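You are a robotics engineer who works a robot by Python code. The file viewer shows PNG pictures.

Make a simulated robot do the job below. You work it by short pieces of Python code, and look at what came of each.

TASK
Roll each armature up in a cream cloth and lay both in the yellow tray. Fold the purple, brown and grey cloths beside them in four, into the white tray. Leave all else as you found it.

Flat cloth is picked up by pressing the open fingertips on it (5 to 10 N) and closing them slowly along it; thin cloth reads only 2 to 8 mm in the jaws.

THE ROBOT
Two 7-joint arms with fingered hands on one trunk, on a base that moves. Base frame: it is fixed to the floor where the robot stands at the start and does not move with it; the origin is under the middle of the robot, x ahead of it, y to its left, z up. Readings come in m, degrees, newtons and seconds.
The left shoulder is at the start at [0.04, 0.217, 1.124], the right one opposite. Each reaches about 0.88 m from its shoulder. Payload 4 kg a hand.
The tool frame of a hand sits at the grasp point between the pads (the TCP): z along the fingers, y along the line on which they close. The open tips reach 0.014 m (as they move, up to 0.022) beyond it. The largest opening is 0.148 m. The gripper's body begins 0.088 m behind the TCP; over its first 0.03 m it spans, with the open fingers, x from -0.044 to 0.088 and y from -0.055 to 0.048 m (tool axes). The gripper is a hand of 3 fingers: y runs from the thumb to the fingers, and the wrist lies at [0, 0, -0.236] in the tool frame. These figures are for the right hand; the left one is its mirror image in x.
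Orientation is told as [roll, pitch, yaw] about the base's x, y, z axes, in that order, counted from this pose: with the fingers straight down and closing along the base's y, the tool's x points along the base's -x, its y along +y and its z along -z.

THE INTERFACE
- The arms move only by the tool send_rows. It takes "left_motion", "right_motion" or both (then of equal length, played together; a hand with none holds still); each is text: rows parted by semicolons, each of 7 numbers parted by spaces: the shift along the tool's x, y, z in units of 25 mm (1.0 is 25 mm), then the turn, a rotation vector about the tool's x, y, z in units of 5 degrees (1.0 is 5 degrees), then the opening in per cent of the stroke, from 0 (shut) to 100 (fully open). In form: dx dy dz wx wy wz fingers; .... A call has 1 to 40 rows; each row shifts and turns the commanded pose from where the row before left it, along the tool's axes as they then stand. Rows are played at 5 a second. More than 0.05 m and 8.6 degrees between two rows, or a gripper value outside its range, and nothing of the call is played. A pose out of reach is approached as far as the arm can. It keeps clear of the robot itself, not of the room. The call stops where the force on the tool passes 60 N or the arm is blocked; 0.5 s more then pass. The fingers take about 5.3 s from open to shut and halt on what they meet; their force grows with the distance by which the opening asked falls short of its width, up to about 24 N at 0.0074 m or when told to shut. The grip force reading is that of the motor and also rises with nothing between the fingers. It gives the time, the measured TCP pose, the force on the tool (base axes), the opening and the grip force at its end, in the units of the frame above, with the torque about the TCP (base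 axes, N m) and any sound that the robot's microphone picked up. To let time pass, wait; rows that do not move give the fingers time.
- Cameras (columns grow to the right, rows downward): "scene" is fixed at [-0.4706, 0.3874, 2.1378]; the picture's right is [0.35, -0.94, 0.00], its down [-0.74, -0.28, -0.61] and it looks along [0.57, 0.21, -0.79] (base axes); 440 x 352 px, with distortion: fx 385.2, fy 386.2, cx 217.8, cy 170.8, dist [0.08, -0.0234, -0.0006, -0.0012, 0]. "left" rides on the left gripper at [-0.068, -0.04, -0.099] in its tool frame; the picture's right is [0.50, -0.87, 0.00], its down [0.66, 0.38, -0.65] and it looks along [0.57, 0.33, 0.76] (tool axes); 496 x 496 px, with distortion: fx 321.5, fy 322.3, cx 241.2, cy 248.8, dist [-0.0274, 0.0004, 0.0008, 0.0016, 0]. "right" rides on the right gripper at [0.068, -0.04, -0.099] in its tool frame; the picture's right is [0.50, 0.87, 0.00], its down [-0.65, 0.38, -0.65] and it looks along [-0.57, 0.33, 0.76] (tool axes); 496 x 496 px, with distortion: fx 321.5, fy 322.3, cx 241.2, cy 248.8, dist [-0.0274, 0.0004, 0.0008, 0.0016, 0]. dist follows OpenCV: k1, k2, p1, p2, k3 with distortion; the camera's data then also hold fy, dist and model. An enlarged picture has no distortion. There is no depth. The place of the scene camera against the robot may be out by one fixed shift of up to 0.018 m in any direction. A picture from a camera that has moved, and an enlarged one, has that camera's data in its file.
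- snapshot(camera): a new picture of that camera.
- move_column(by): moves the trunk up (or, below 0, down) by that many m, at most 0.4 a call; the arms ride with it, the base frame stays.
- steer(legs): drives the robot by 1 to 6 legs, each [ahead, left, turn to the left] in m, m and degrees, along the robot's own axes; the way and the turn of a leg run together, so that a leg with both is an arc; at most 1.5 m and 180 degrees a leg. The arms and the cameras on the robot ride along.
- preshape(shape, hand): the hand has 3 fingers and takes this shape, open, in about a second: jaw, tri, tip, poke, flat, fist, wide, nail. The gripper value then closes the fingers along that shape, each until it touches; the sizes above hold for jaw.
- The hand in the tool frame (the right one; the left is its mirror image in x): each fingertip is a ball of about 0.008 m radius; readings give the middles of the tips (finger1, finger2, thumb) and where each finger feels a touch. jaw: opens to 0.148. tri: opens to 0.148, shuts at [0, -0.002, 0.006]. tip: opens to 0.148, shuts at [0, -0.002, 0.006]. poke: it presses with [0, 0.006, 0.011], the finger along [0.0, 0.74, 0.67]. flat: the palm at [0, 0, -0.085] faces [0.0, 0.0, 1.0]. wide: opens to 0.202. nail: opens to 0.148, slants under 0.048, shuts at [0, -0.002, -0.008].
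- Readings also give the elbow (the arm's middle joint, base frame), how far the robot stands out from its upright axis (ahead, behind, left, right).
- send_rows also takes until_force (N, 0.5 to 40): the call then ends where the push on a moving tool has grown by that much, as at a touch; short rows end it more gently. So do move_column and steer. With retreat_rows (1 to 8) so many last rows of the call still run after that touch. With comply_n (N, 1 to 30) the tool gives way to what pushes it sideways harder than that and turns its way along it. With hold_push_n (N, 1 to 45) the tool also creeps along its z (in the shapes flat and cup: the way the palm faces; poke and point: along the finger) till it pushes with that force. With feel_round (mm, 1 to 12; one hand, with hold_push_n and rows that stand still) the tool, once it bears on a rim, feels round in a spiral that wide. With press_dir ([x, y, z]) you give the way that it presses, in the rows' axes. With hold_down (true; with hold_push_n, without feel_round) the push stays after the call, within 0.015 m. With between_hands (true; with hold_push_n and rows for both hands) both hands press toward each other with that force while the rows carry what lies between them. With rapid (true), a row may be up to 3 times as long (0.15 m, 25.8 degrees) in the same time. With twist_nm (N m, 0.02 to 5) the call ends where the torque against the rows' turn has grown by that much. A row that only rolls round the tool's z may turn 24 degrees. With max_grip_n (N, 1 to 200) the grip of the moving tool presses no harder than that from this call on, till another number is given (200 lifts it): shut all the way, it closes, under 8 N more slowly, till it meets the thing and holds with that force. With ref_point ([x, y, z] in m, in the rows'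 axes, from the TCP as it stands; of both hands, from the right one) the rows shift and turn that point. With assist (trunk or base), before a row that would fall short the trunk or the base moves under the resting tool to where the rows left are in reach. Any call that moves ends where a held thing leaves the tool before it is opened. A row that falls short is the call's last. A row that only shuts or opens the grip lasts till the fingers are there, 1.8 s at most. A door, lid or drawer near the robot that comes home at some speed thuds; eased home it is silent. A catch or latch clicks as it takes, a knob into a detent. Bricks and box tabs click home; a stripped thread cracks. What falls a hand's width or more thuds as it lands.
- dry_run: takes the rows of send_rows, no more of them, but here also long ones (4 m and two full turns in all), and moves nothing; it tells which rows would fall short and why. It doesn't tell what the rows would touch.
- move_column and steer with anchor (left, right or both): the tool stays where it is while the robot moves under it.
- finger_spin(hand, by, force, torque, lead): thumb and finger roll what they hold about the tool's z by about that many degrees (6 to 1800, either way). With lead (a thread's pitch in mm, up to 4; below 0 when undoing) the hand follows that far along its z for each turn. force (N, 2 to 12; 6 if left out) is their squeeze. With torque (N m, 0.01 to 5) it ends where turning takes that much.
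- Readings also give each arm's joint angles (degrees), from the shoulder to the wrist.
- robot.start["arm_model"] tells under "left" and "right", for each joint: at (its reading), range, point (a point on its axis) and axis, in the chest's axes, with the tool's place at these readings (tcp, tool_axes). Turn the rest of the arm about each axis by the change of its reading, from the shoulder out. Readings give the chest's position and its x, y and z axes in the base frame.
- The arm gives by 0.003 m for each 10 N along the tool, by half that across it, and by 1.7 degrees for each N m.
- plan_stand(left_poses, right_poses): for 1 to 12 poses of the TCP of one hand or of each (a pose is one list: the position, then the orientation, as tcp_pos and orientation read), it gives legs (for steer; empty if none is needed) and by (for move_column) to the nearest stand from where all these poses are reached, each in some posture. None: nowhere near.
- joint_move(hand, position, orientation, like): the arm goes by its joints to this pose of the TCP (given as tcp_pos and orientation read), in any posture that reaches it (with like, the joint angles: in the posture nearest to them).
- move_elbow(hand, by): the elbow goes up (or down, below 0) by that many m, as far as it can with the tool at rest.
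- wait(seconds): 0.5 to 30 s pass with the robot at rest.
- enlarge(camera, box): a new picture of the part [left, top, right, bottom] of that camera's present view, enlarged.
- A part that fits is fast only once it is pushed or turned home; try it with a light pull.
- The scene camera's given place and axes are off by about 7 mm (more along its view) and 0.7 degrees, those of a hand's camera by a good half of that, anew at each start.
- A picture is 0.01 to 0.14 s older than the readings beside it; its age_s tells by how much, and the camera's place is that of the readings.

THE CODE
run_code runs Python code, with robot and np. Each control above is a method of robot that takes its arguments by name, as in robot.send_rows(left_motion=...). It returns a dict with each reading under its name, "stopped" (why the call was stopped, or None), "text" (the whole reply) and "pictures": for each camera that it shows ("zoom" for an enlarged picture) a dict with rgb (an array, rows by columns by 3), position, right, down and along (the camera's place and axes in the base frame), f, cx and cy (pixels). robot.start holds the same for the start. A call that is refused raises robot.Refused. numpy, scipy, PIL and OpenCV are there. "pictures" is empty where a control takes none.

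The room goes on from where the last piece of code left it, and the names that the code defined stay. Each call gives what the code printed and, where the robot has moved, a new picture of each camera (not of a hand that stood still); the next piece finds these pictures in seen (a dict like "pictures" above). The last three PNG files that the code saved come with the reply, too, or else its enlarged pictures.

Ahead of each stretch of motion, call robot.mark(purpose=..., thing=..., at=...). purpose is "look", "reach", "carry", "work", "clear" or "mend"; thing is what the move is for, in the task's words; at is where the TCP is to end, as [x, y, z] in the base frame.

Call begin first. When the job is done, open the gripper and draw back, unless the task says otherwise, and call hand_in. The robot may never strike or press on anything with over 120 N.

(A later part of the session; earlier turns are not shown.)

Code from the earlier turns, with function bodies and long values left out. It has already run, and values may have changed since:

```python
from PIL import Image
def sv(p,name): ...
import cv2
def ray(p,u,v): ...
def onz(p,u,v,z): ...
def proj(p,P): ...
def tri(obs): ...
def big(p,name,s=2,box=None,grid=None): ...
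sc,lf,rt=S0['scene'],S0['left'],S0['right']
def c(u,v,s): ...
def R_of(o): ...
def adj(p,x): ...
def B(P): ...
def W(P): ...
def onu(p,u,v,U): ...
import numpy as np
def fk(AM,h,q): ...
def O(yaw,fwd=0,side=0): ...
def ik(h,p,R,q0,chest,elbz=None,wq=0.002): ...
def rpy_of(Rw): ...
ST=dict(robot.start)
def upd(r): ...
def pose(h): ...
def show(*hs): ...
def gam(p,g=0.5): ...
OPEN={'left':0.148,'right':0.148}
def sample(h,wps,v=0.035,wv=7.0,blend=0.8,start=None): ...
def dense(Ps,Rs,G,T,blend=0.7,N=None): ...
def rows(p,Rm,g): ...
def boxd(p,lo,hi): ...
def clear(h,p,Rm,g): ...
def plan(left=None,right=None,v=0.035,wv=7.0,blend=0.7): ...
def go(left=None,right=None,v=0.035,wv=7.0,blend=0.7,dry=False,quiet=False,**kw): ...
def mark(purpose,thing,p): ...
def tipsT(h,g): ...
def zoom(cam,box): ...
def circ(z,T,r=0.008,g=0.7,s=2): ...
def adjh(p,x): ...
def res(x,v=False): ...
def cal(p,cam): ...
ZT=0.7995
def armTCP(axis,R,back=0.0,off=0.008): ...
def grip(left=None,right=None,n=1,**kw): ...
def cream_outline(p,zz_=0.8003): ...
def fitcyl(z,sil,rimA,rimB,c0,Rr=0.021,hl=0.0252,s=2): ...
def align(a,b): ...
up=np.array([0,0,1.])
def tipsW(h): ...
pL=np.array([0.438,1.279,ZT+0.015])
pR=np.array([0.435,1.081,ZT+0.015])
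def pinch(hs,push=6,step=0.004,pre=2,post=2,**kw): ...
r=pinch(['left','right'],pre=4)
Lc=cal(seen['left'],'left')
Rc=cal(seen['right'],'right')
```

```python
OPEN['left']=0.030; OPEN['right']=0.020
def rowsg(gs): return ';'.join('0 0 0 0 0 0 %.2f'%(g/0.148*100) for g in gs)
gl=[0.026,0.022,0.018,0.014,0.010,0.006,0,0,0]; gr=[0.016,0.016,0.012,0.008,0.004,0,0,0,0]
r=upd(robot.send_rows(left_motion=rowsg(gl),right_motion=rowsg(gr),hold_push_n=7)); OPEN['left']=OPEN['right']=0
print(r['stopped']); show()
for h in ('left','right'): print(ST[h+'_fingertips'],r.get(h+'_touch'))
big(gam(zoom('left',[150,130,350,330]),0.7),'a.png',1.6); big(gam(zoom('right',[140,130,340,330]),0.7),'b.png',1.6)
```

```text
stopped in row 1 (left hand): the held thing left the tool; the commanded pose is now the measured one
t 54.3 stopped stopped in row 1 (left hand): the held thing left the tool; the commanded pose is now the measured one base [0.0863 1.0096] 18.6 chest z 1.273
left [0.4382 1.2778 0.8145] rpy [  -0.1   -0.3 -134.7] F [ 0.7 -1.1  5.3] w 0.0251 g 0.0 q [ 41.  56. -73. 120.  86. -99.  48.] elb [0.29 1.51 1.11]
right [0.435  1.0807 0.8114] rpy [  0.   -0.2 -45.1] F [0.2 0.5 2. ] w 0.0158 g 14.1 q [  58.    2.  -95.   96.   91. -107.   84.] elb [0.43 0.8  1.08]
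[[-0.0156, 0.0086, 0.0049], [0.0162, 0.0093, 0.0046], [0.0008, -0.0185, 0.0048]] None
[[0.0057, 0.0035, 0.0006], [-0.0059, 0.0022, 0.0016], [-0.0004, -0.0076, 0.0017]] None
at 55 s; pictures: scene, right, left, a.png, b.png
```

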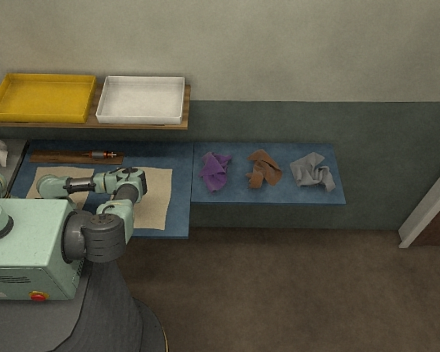

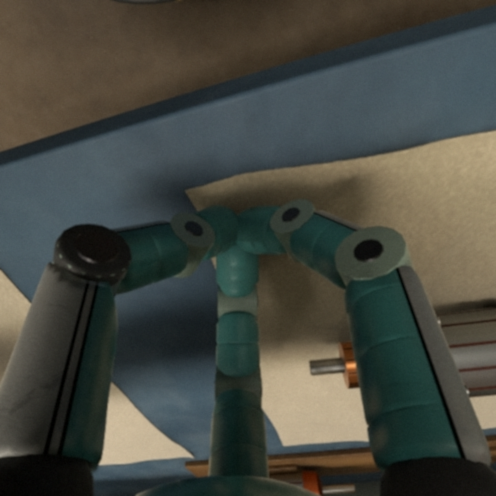

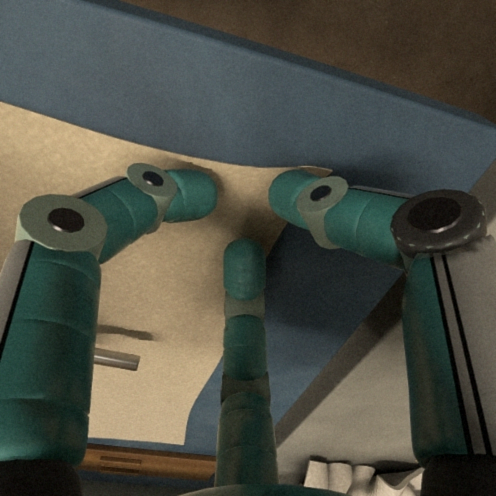

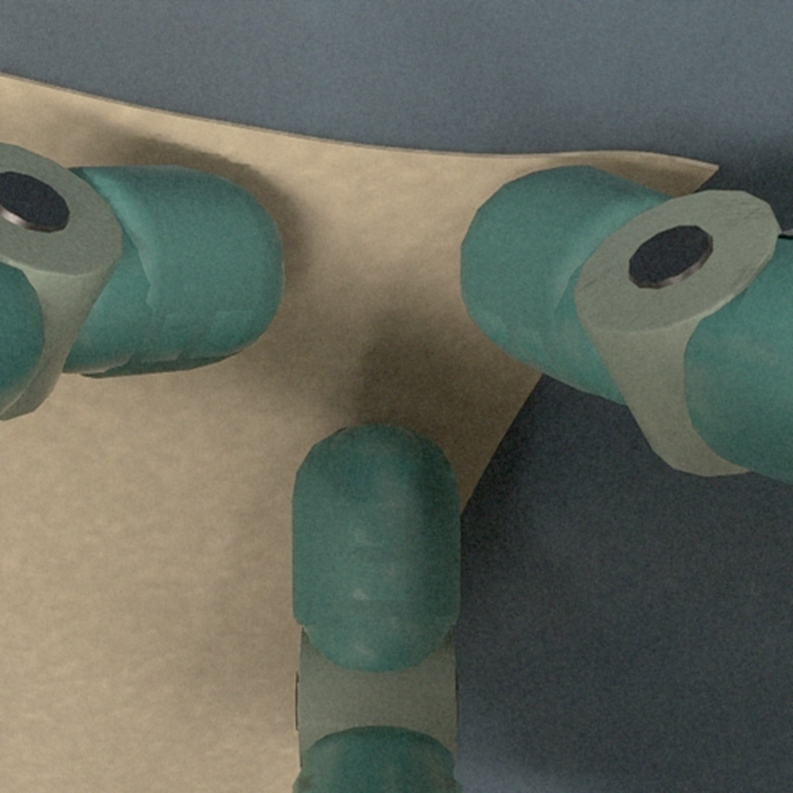

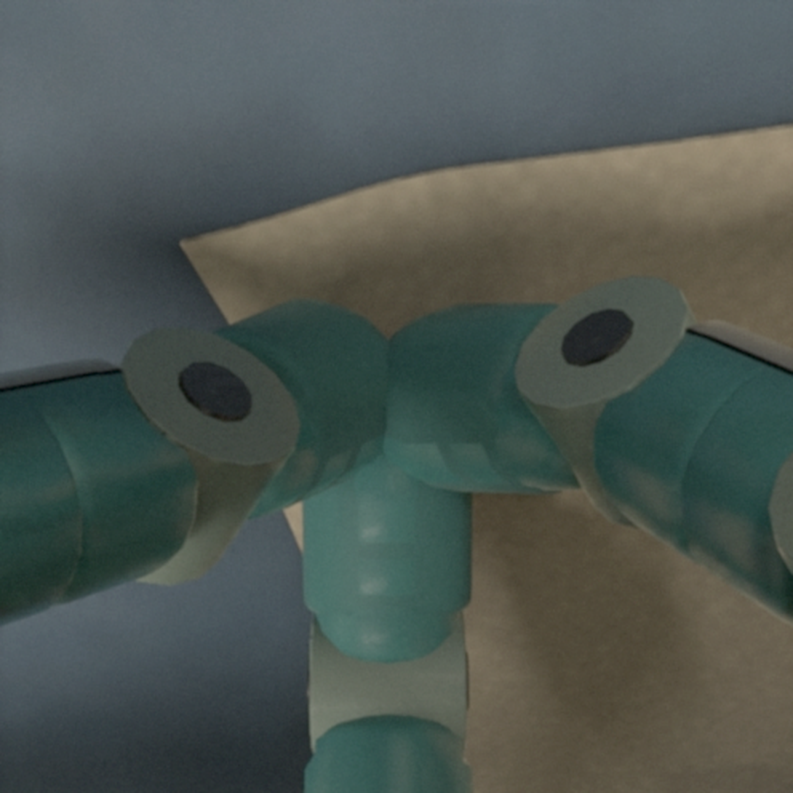

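```python
pL=np.array([0.4365,1.2795,ZT+0.015]); pR=np.array([0.435,1.084,ZT+0.015])
OPEN['left']=0.025; OPEN['right']=0.016
mark('mend','cream cloth',pL)
r=go(left=[(pL+up*0.008,O(-135),0.03,2),(pL+up*0.008,O(-135),0.066,8),(pL-up*0.0005,O(-135),0.066,3)],right=[(pR+up*0.008,O(-45),0.025,2),(pR+up*0.008,O(-45),0.066,8),(pR-up*0.0005,O(-45),0.066,3)],blend=0); show()
print(tipsW('left'),tipsW('right'))
```

```text
left 13 rows shelf 0.162 body-table 0.075 tips-table 0.001
right 13 rows shelf 0.163 body-table 0.072 tips-table -0.002
t 59.7 stopped None base [0.0863 1.0096] 18.6 chest z 1.273
left [0.4365 1.2797 0.8151] rpy [   0.2    0.  -135. ] F [-0.8 -0.1  8.1] w 0.0657 g 0.1 q [ 41.  56. -73. 120.  85. -98.  48.] elb [0.29 1.51 1.11]
right [0.435  1.0842 0.8156] rpy [  0.2  -0.1 -45.1] F [-0.2 -0.3  4.6] w 0.0657 g 0.1 q [  58.    2.  -95.   96.   91. -107.   85.] elb [0.43 0.8  1.08]
[[0.4249 1.2402 0.8092]
 [0.4758 1.2908 0.8107]
 [0.4078 1.3087 0.8092]] [[0.4249 1.1234 0.8099]
 [0.4739 1.0736 0.8098]
 [0.4065 1.0553 0.8095]]
at 60 s; pictures: scene, right, left
```

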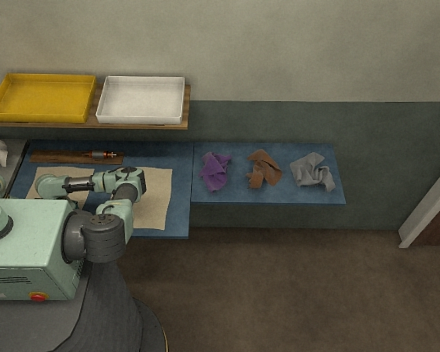

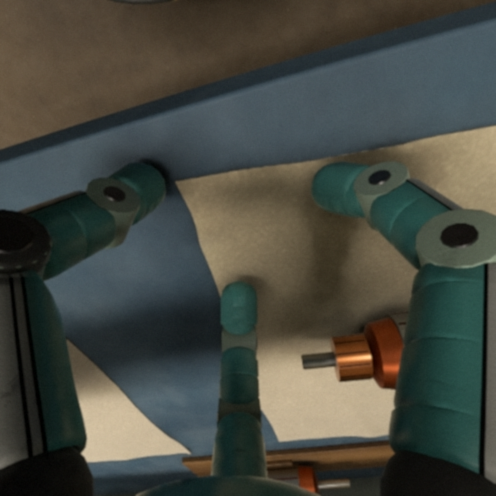

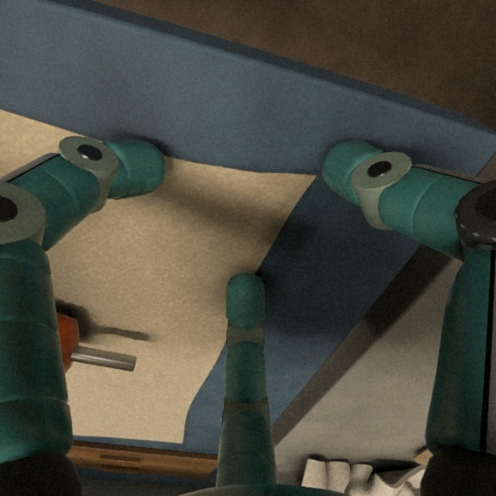

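```python
def ortho(p,ur,wr,z=0.8005,s=2000,g=0.7,marks=(),grid=0.02):
    """top view: u up, w to the left"""
    us=np.arange(ur[1],ur[0],-1/s); ws=np.arange(wr[1],wr[0],-1/s)
    WW,UU=np.meshgrid(ws,us); Pw=W(np.stack([UU.ravel(),WW.ravel(),np.full(UU.size,z)],1))
    uv=proj(p,Pw); uv[((Pw-p['position'])@p['along'])<0.01]=-1
    uv=uv.reshape(*UU.shape,2).astype('float32')
    im=cv2.remap(gam(p,g)['rgb'],uv[...,0],uv[...,1],cv2.INTER_CUBIC)
    px=lambda u,w:(int(round((wr[1]-w)*s)),int(round((ur[1]-u)*s)))
    if grid:
        for u in np.arange(np.ceil(ur[0]/grid)*grid,ur[1],grid):
            cv2.putText(im,'%.2f'%u,(1,px(u,0)[1]+4),0,0.35,(255,255,0),1)
            for w in np.arange(np.ceil(wr[0]/grid)*grid,wr[1],grid): cv2.circle(im,px(u,w),1,(255,255,255),-1)
        for w in np.arange(np.ceil(wr[0]/grid)*grid,wr[1],grid): cv2.putText(im,'%.2f'%w,(px(0,w)[0]-13,im.shape[0]-3),0,0.35,(255,255,0),1)
    for m in marks: cv2.circle(im,px(m[0],m[1]),4,(255,0,0),-1)
    return im
Lc=cal(seen['left'],'left'); Rc=cal(seen['right'],'right')
a=ortho(Lc,(0.38,0.54),(1.19,1.34),s=3500,marks=tipsW('left')); b=ortho(Rc,(0.38,0.54),(1.02,1.17),s=3500,marks=tipsW('right'))
Image.fromarray(np.hstack([a,b])).save('a.png')
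```

```text
at 60 s; pictures: a.png
```

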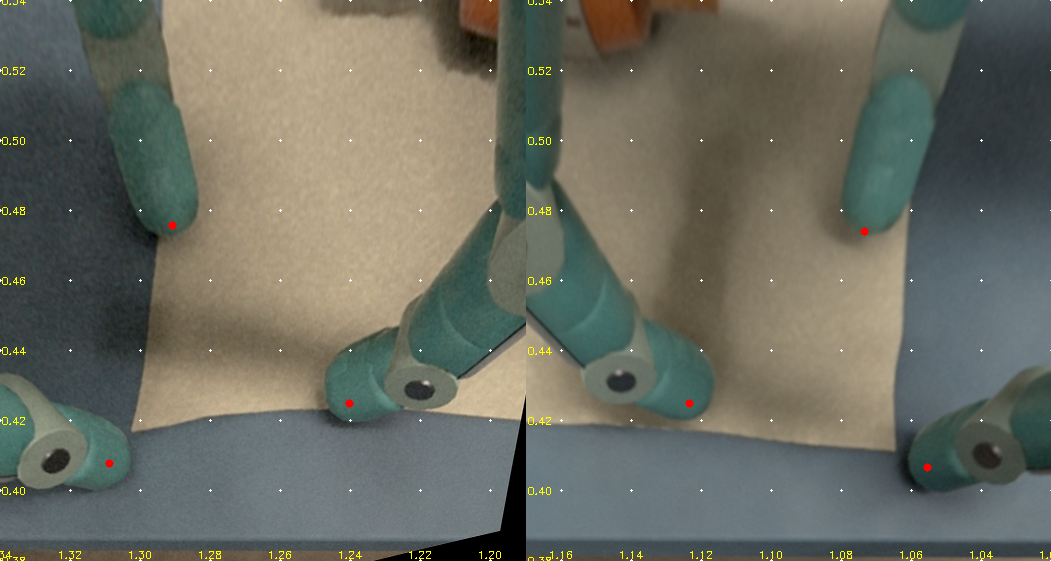

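```python
pL=np.array([0.4425,1.2755,ZT+0.0152])
r=go(left=[((pL+pose('left')[0])/2+up*0.005,None,None,2),(pL,O(-135),None,2)],blend=0)
mark('work','cream cloth',pL)
r=upd(robot.send_rows(left_motion=rowsg([0.066]*2+[0]*2),right_motion=rowsg([0.066]*2+[0]*2),hold_push_n=8)); OPEN['left']=OPEN['right']=0
print(r['stopped']); show()
for h in ('left','right'): print(ST[h+'_fingertips'],r.get(h+'_touch'))
big(gam(zoom('left',[130,110,370,350]),0.7),'a.png',1.6); big(gam(zoom('right',[120,110,360,350]),0.7),'b.png',1.6)
```

```text
left 4 rows shelf 0.159 body-table 0.075 tips-table 0.001
None
t 65.6 stopped None base [0.0863 1.0095] 18.6 chest z 1.273
left [0.4431 1.2761 0.8152] rpy [   0.     0.4 -135.2] F [0.3 0.9 8.1] w 0.004 g 23.5 q [ 42.  55. -73. 119.  85. -99.  48.] elb [0.29 1.51 1.11]
right [0.4356 1.0842 0.8147] rpy [  0.2  -0.3 -45.1] F [-0.4 -0.4  6.8] w 0.0061 g 24.0 q [  58.    2.  -95.   96.   91. -107.   85.] elb [0.43 0.8  1.08]
[[-0.0112, 0.0065, -0.0018], [0.0099, 0.009, 0.0062], [-0.0002, -0.0004, 0.0059]] None
[[0.0106, 0.008, -0.0015], [-0.0102, 0.0096, 0.0052], [0.0002, 0.0023, 0.0044]] [None, [-0.0104, 0.0068, 0.0149], None]
at 66 s; pictures: scene, right, left, a.png, b.png
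```

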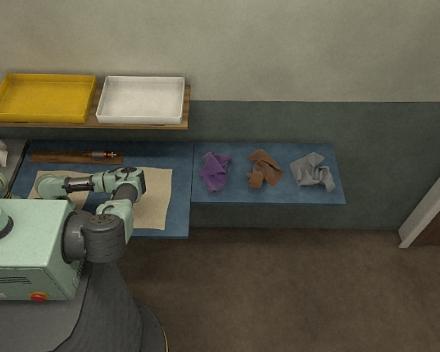

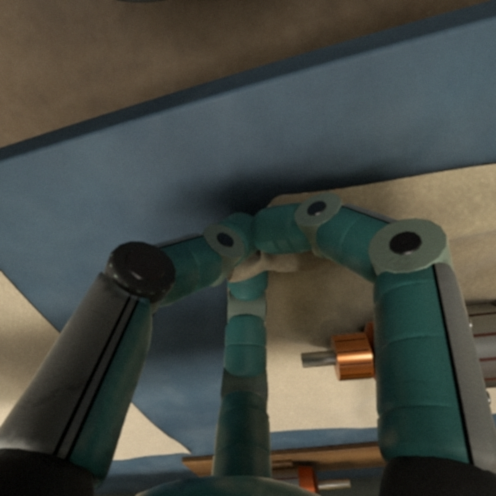

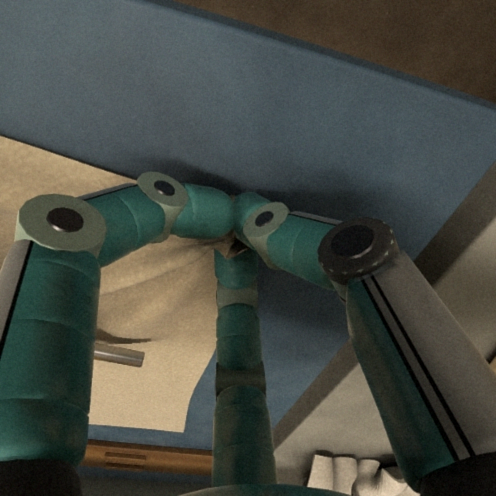

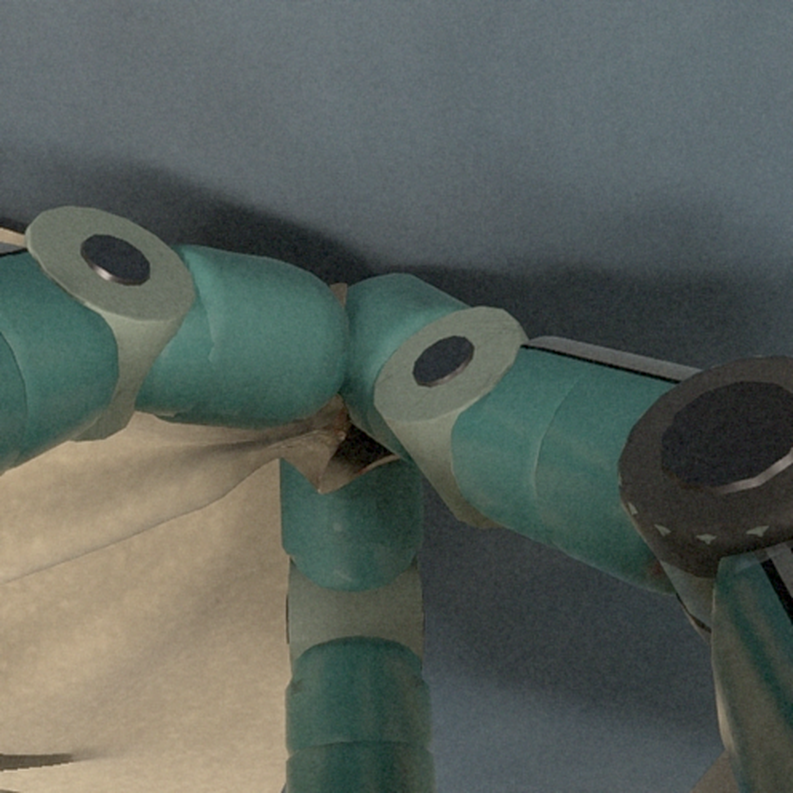

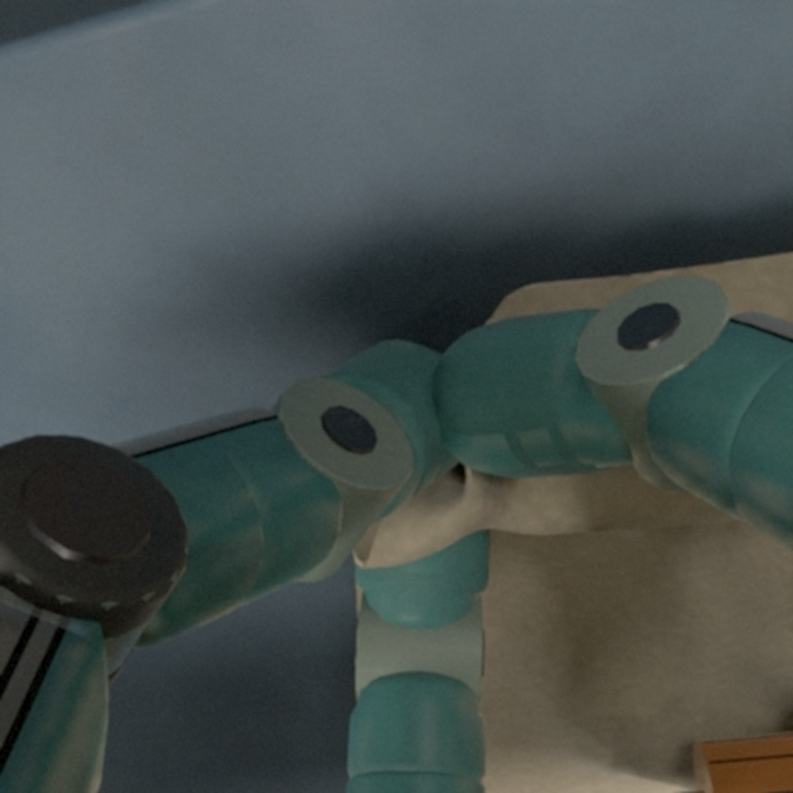

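```python
def gp(u,w,z,R,off=(0,0.005,0.004)): return np.array([u,w,z])-R@np.array(off)
wl=[(gp(0.455,1.268,0.835,O(-135)),O(-135),0),(gp(0.49,1.265,0.86,O(-135,-5)),O(-135,-5),0)]
wr=[(gp(0.450,1.088,0.835,O(-45)),O(-45),0),(gp(0.485,1.085,0.86,O(-45,-5)),O(-45,-5),0)]
mark('work','cream cloth',wl[-1][0])
r=go(left=wl,right=wr,v=0.012); show()
```

```text
left 8 rows shelf 0.083 body-table 0.076 tips-table 0.002
right 8 rows shelf 0.088 body-table 0.075 tips-table 0.001
t 68.2 stopped None base [0.0863 1.0096] 18.6 chest z 1.2729
left [0.4863 1.2687 0.8602] rpy [  -3.9   -4.  -134.8] F [-0.1  0.3 -0.4] w 0.0036 g 23.8 q [  53.   51.  -74.  112.  103. -108.   48.] elb [0.34 1.49 1.13]
right [0.4817 1.0816 0.8605] rpy [ -4.    3.8 -44.9] F [ 0.4 -0.  -0.2] w 0.0059 g 24.1 q [  65.    2.  -90.   89.  105. -108.   76.] elb [0.46 0.8  1.12]
at 68 s; pictures: scene, right, left
```

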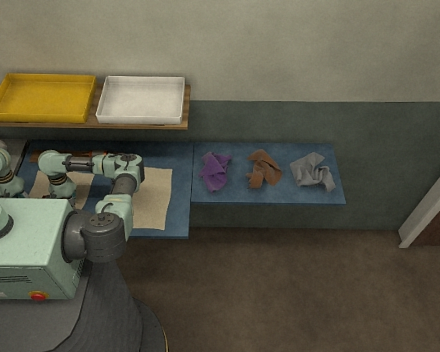

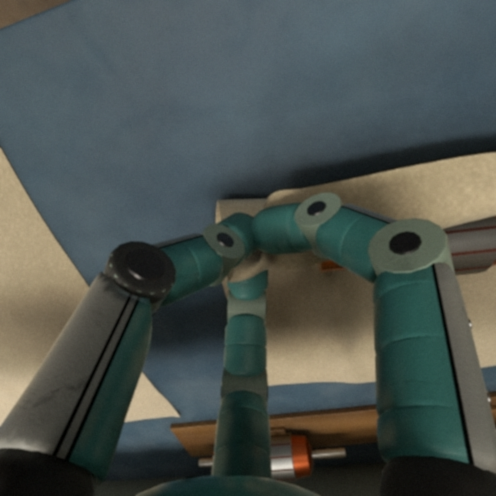

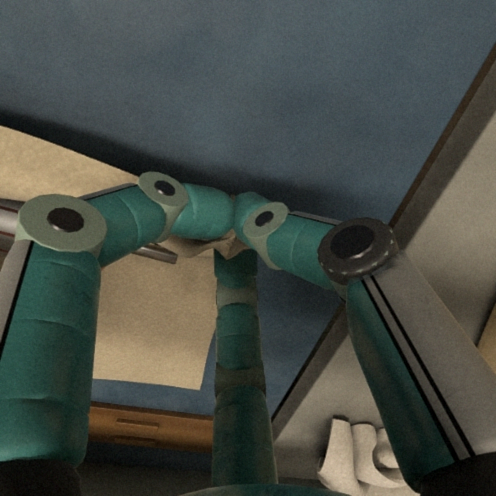

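```python
def seq(psi,L,w): return [(gp(u,w,z,O(psi,t)),O(psi,t),0) for u,z,t in L]
L_=[(0.525,0.866,-12),(0.553,0.856,-18),(0.567,0.840,-22)]
wl=seq(-135,[(u+0.004,z,t) for u,z,t in L_],1.264); wr=seq(-45,[(u-0.004,z,t) for u,z,t in L_],1.082)
mark('work','cream cloth',wl[-1][0])
r=go(left=wl,right=wr,v=0.012); show()
```

```text
left 10 rows shelf -0.011 body-table 0.097 tips-table 0.029
right 10 rows shelf -0.007 body-table 0.097 tips-table 0.029
STOPPED stopped in row 9 (left hand): the arm was blocked; the commanded pose is now the measured one
t 70.4 stopped stopped in row 9 (left hand): the arm was blocked; the commanded pose is now the measured one base [0.0862 1.0095] 18.6 chest z 1.2729
left [0.551  1.2691 0.8585] rpy [ -13.   -12.7 -133.5] F [-1.3 -0.6 -0.2] w 0.0032 g 24.2 q [  61.   39.  -76.   82.  120. -117.   36.] elb [0.4  1.43 1.14]
right [0.5457 1.0784 0.8596] rpy [-12.7  12.6 -46.4] F [0.4 0.9 0.1] w 0.0057 g 24.1 q [  66.   -5.  -84.   56.  118. -112.   52.] elb [0.46 0.85 1.13]
at 70 s; pictures: scene, right, left
```

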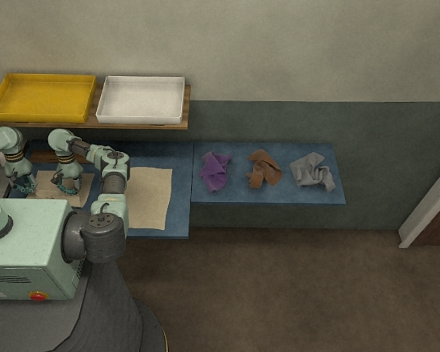

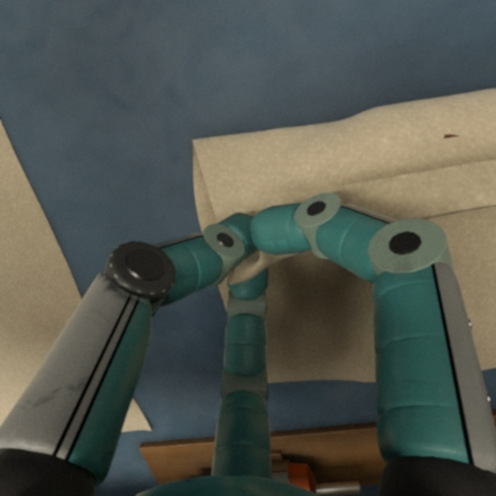

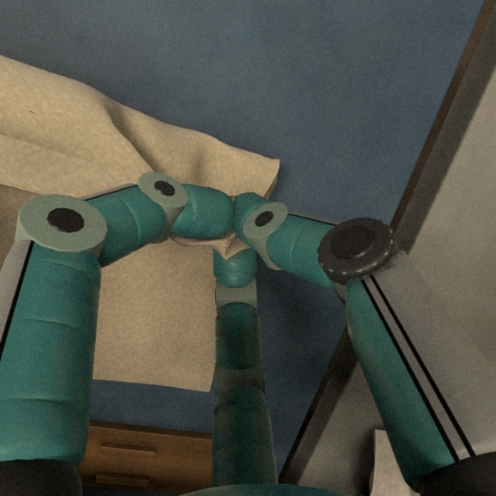

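```python
def clearn(h,p,Rm,g):
    ds=[];sx=-1 if h=='left' else 1
    for a,R,gg in zip(p,Rm,g):
        S=[([0,0,-0.236],0.055),([0,0,-0.18],0.04),([0,0,-0.115],0.055),([sx*0.07,-0.04,-0.105],0.02)]
        ds.append(min(boxd(a+R@np.array(s),[0.643,0.62,1.125],[0.87,1.38,1.183])-r for s,r in S))
    return np.array(ds)
def go(left=None,right=None,v=0.035,wv=7.0,blend=0.7,dry=False,quiet=False,minclear=0.010,**kw):
    D=plan(left,right,v,wv,blend); RW={h:rows(*d) for h,d in D.items()}
    n=len(next(iter(RW.values())))
    for h,d in D.items():
        if not quiet: print(h,n,'rows',clear(h,*d))
        ds=clearn(h,*d)
        if not dry and ds[1:].min()<min(minclear,ds[0]-1e-4): raise RuntimeError('too near the shelf %s %s'%(h,ds.round(3)))
    if dry:
        r=robot.dry_run(**{h+'_motion':';'.join(x[:40]) for h,x in RW.items()}); print(r['text'][:600]); return D
    for i in range(0,n,40):
        r=upd(robot.send_rows(**{h+'_motion':';'.join(x[i:i+40]) for h,x in RW.items()},**kw))
        for h,d in D.items(): OPEN[h]=d[2][min(i+40,n)]
        if r['stopped']: print('STOPPED',r['stopped']); break
    return r
print(r['text'][-600:])
big(gam(zoom('scene',[10,150,110,215]),0.7),'a.png',2)
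big(gam(zoom('right',[256,60,496,300]),0.8),'b.png',1.6)
big(gam(zoom('left',[0,30,300,330]),0.8),'c.png',1.6)
d=np.abs(seen['scene']['rgb'][65:125,:195].astype(float)-sc['rgb'][65:125,:195]).mean(2); print(d.mean(),np.percentile(d,99))
```

```text
3, 117.8, -112.5, 52.0]
right_elbow: [0.149, 0.952, 1.13]
left joints allow a turn about the tool's z of: [230.0, -170.0]
right joints allow a turn about the tool's z of: [150.0, -230.0]
the left wrist leant on something, up to 23 N
trunk travel left (down, up): [-0.443, 0.062]
robot x, y, heading: [-0.2523, 0.9813, 18.6]
stands out: [0.59, 0.28, 0.5, 0.28]
chest position: [-0.2483, 0.984, 1.2729]
chest axes: [[0.9475, 0.3197, -0.0036], [-0.3197, 0.9475, -0.0019], [0.0028, 0.003, 1.0]]
stops so far: 1
stopped in row 9 (left hand): the arm was blocked; the commanded pose is now the measured one
2.201880341880342 7.333333333333333
at 71 s; pictures: a.png, b.png, c.png
```

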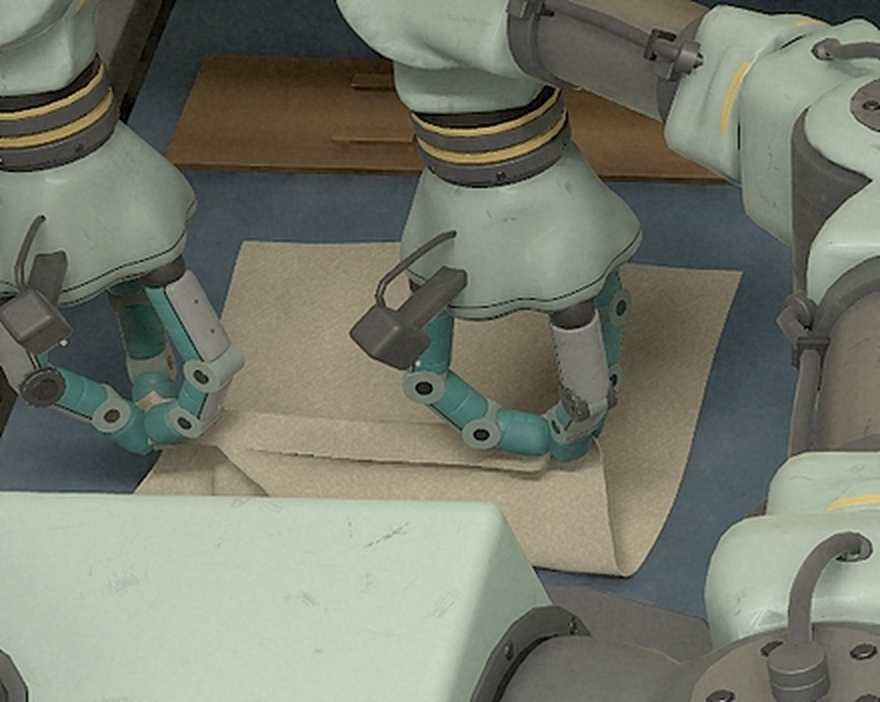

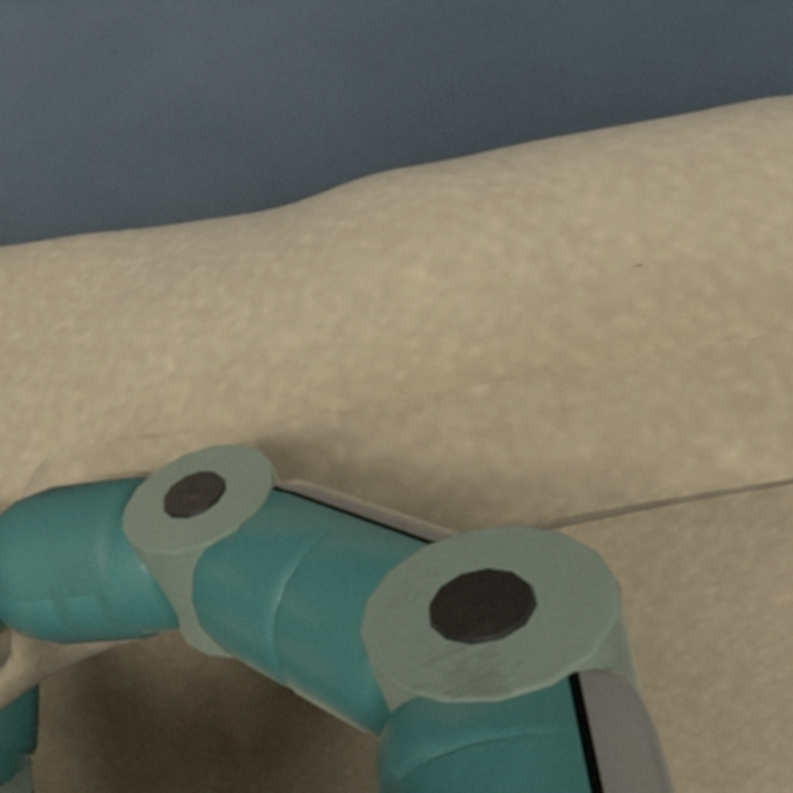

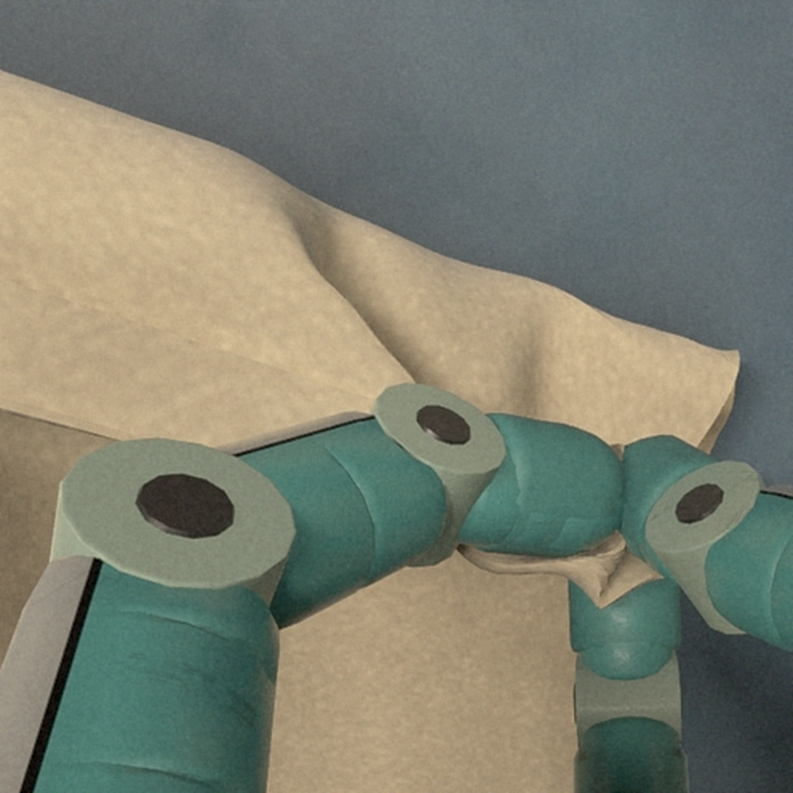

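```python
wl=[(gp(0.561,1.262,0.845,O(-135,-10)),O(-135,-10),0),(gp(0.564,1.259,0.827,O(-135,-7)),O(-135,-7),0)]
wr=[(gp(0.554,1.084,0.845,O(-45,-10)),O(-45,-10),0),(gp(0.557,1.087,0.827,O(-45,-7)),O(-45,-7),0)]
mark('work','cream cloth',wl[-1][0])
r=go(left=wl,right=wr,v=0.008,wv=4); show()
big(gam(zoom('scene',[10,150,110,215]),0.7),'a.png',2)
```

```text
left 7 rows shelf -0.009 body-table 0.091 tips-table 0.017
right 7 rows shelf -0.007 body-table 0.091 tips-table 0.017
t 72.5 stopped None base [0.0863 1.0095] 18.6 chest z 1.2729
left [0.5619 1.2622 0.8308] rpy [  -4.8   -4.8 -134.9] F [-0.4 -0.4  0.4] w 0.0032 g 24.3 q [  55.   41.  -73.   90.  103. -107.   35.] elb [0.38 1.44 1.11]
right [0.5543 1.0835 0.8307] rpy [ -5.    5.  -45.2] F [ 0.1 -0.1  0. ] w 0.0057 g 23.3 q [  63.   -3.  -86.   65.  102. -104.   55.] elb [0.45 0.84 1.11]
at 72 s; pictures: scene, right, left, a.png
```

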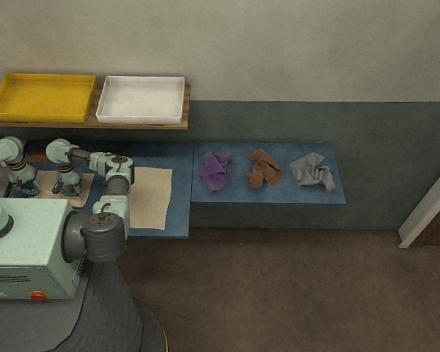

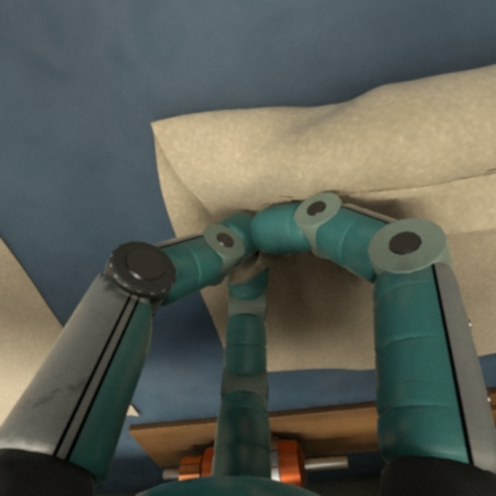

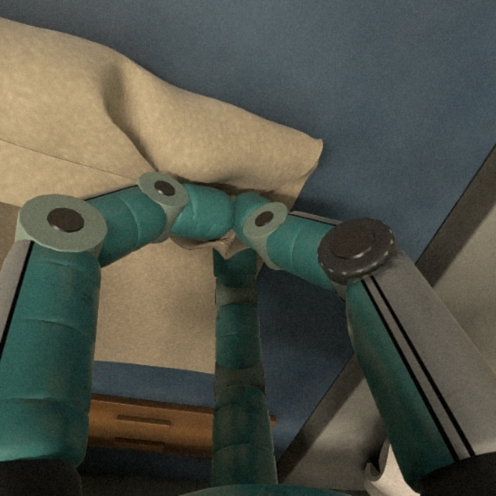

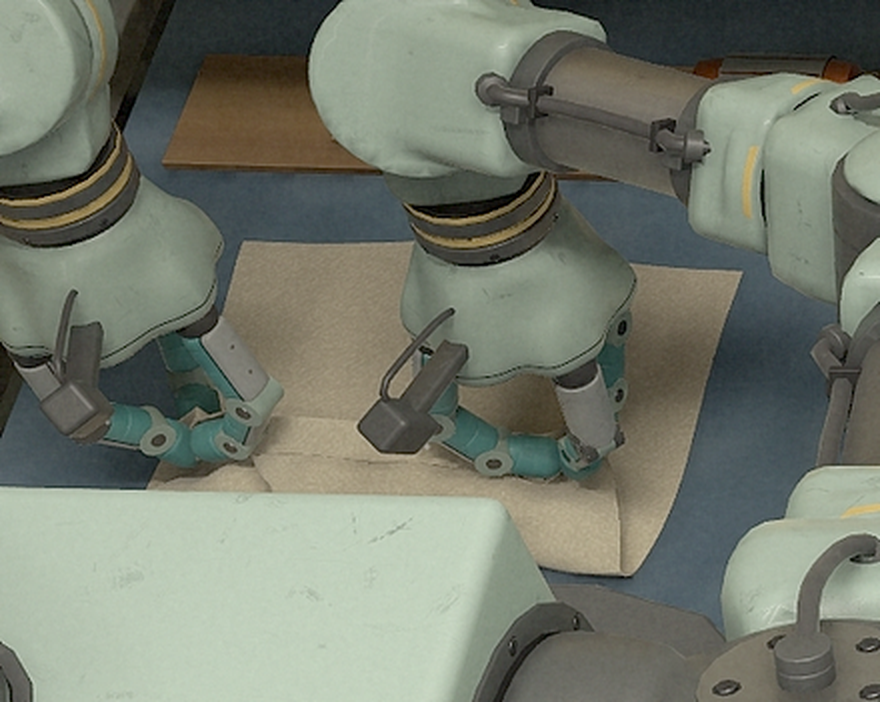

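```python
pl,Rl=pose('left'); pr,Rr=pose('right')
wl=[(pl+[0,0.002,0],Rl,0.012,2),(pl+[0.002,0.008,0.004],O(-135,-4),0.036,5),(pl+[0,0.012,0.05],O(-135,8),0.045,4)]
wr=[(pr+[0,-0.002,0],Rr,0.012,2),(pr+[0.002,-0.008,0.004],O(-45,-4),0.036,5),(pr+[0,-0.012,0.05],O(-45,8),0.045,4)]
mark('clear','cream cloth',wl[-1][0])
r=go(left=wl,right=wr,blend=0.3); show()
big(gam(zoom('scene',[10,150,110,215]),0.7),'a.png',2)
```

```text
left 12 rows shelf 0.025 body-table 0.090 tips-table 0.016
right 12 rows shelf 0.030 body-table 0.090 tips-table 0.016
t 76.0 stopped None base [0.0863 1.0096] 18.6 chest z 1.2729
left [0.5619 1.2742 0.8815] rpy [   5.8    5.6 -134.7] F [0.8 0.2 0.3] w 0.0446 g 0.1 q [  54.   50.  -70.  109.   91. -102.   43.] elb [0.34 1.49 1.13]
right [0.5547 1.0715 0.8804] rpy [  5.6  -5.5 -45.3] F [-0.5  0.2 -1.5] w 0.0448 g 0.1 q [  68.    3.  -90.   88.   94. -105.   73.] elb [0.46 0.8  1.14]
at 76 s; pictures: scene, right, left, a.png
```

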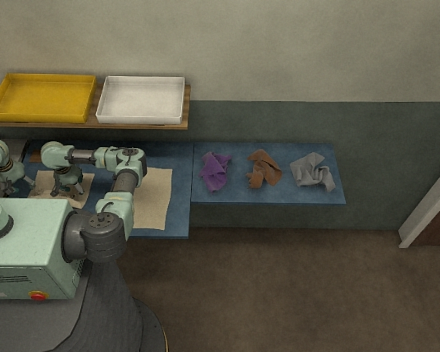

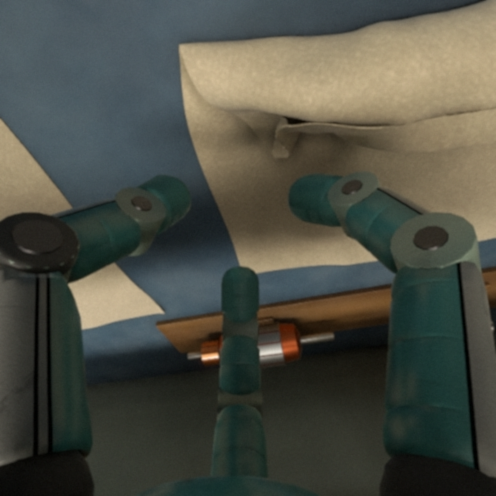

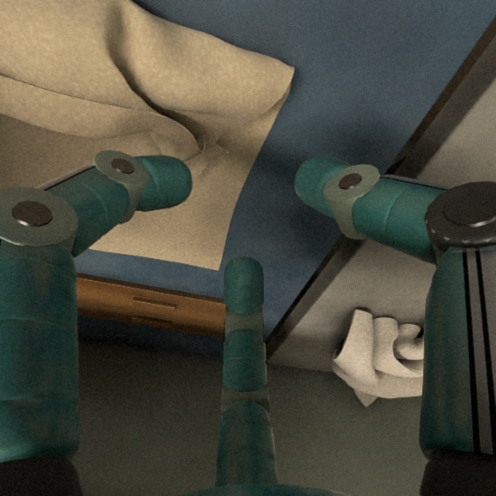

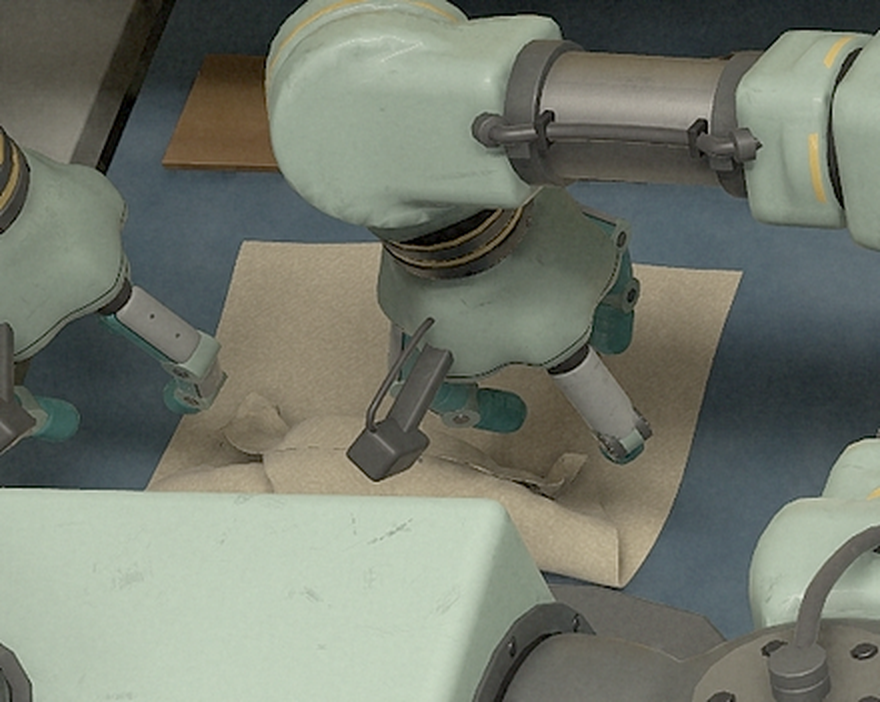

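```python
ZR5=cal(zoom('right',[170,0,496,250]),'right'); ZL5=cal(zoom('left',[0,0,310,250]),'left')
big(gam(ZR5,0.8),'a.png',2); big(gam(ZL5,0.8),'b.png',2)
Lc=cal(seen['left'],'left'); Rc=cal(seen['right'],'right')
a=ortho(Lc,(0.46,0.74),(1.14,1.34),s=2500,z=0.801); b=ortho(Rc,(0.46,0.74),(1.02,1.22),s=2500,z=0.801)
Image.fromarray(np.hstack([a,b])).save('c.png')
```

```text
at 76 s; pictures: a.png, b.png, c.png
```

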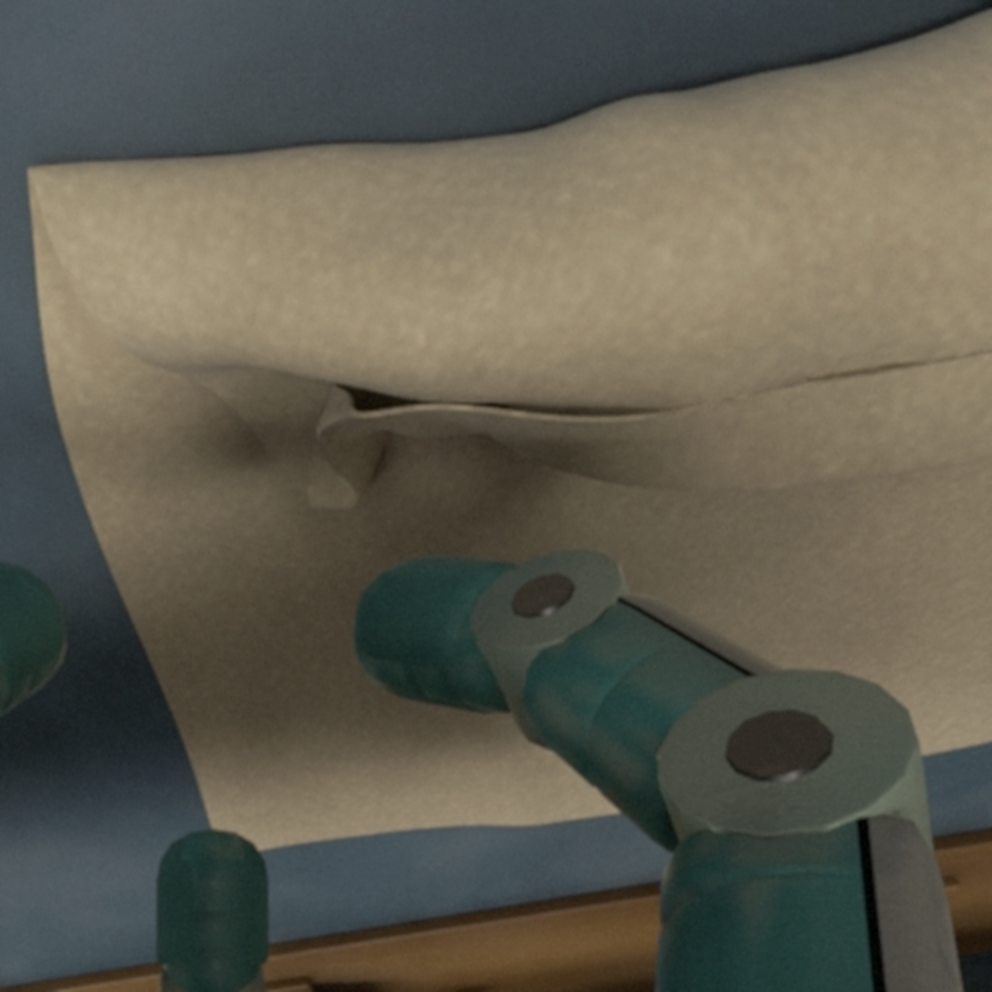

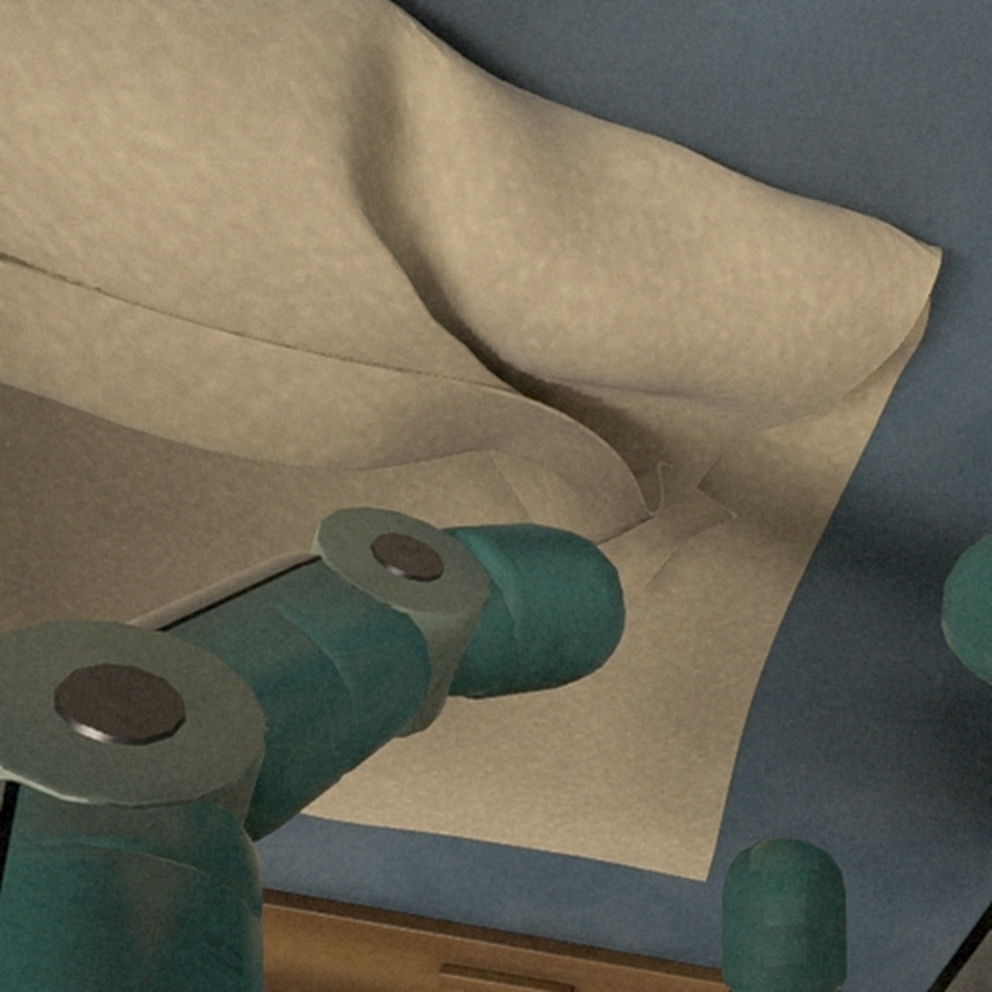

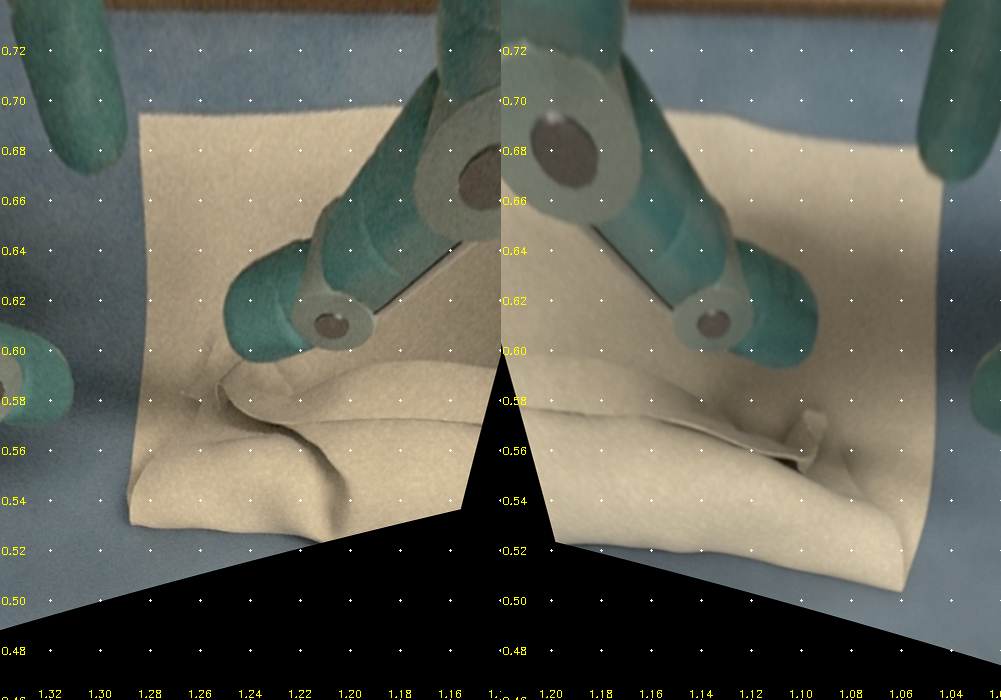

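```python
mark('reach','first armature',[0.54,1.171,0.90])
r=upd(robot.preshape(shape='flat',hand='left')); OPEN['left']=0.148
print(ST['left_fingertips'],ST['left_grip_width'])
big(gam(zoom('scene',[0,130,100,210]),0.7),'a.png',2)
```

```text
[[-0.0153, 0.0134, 0.0148], [0.0168, 0.0095, 0.0153], [-0.0006, 0.0314, -0.0077]] 0.0
at 77 s; pictures: scene, left, a.png
```

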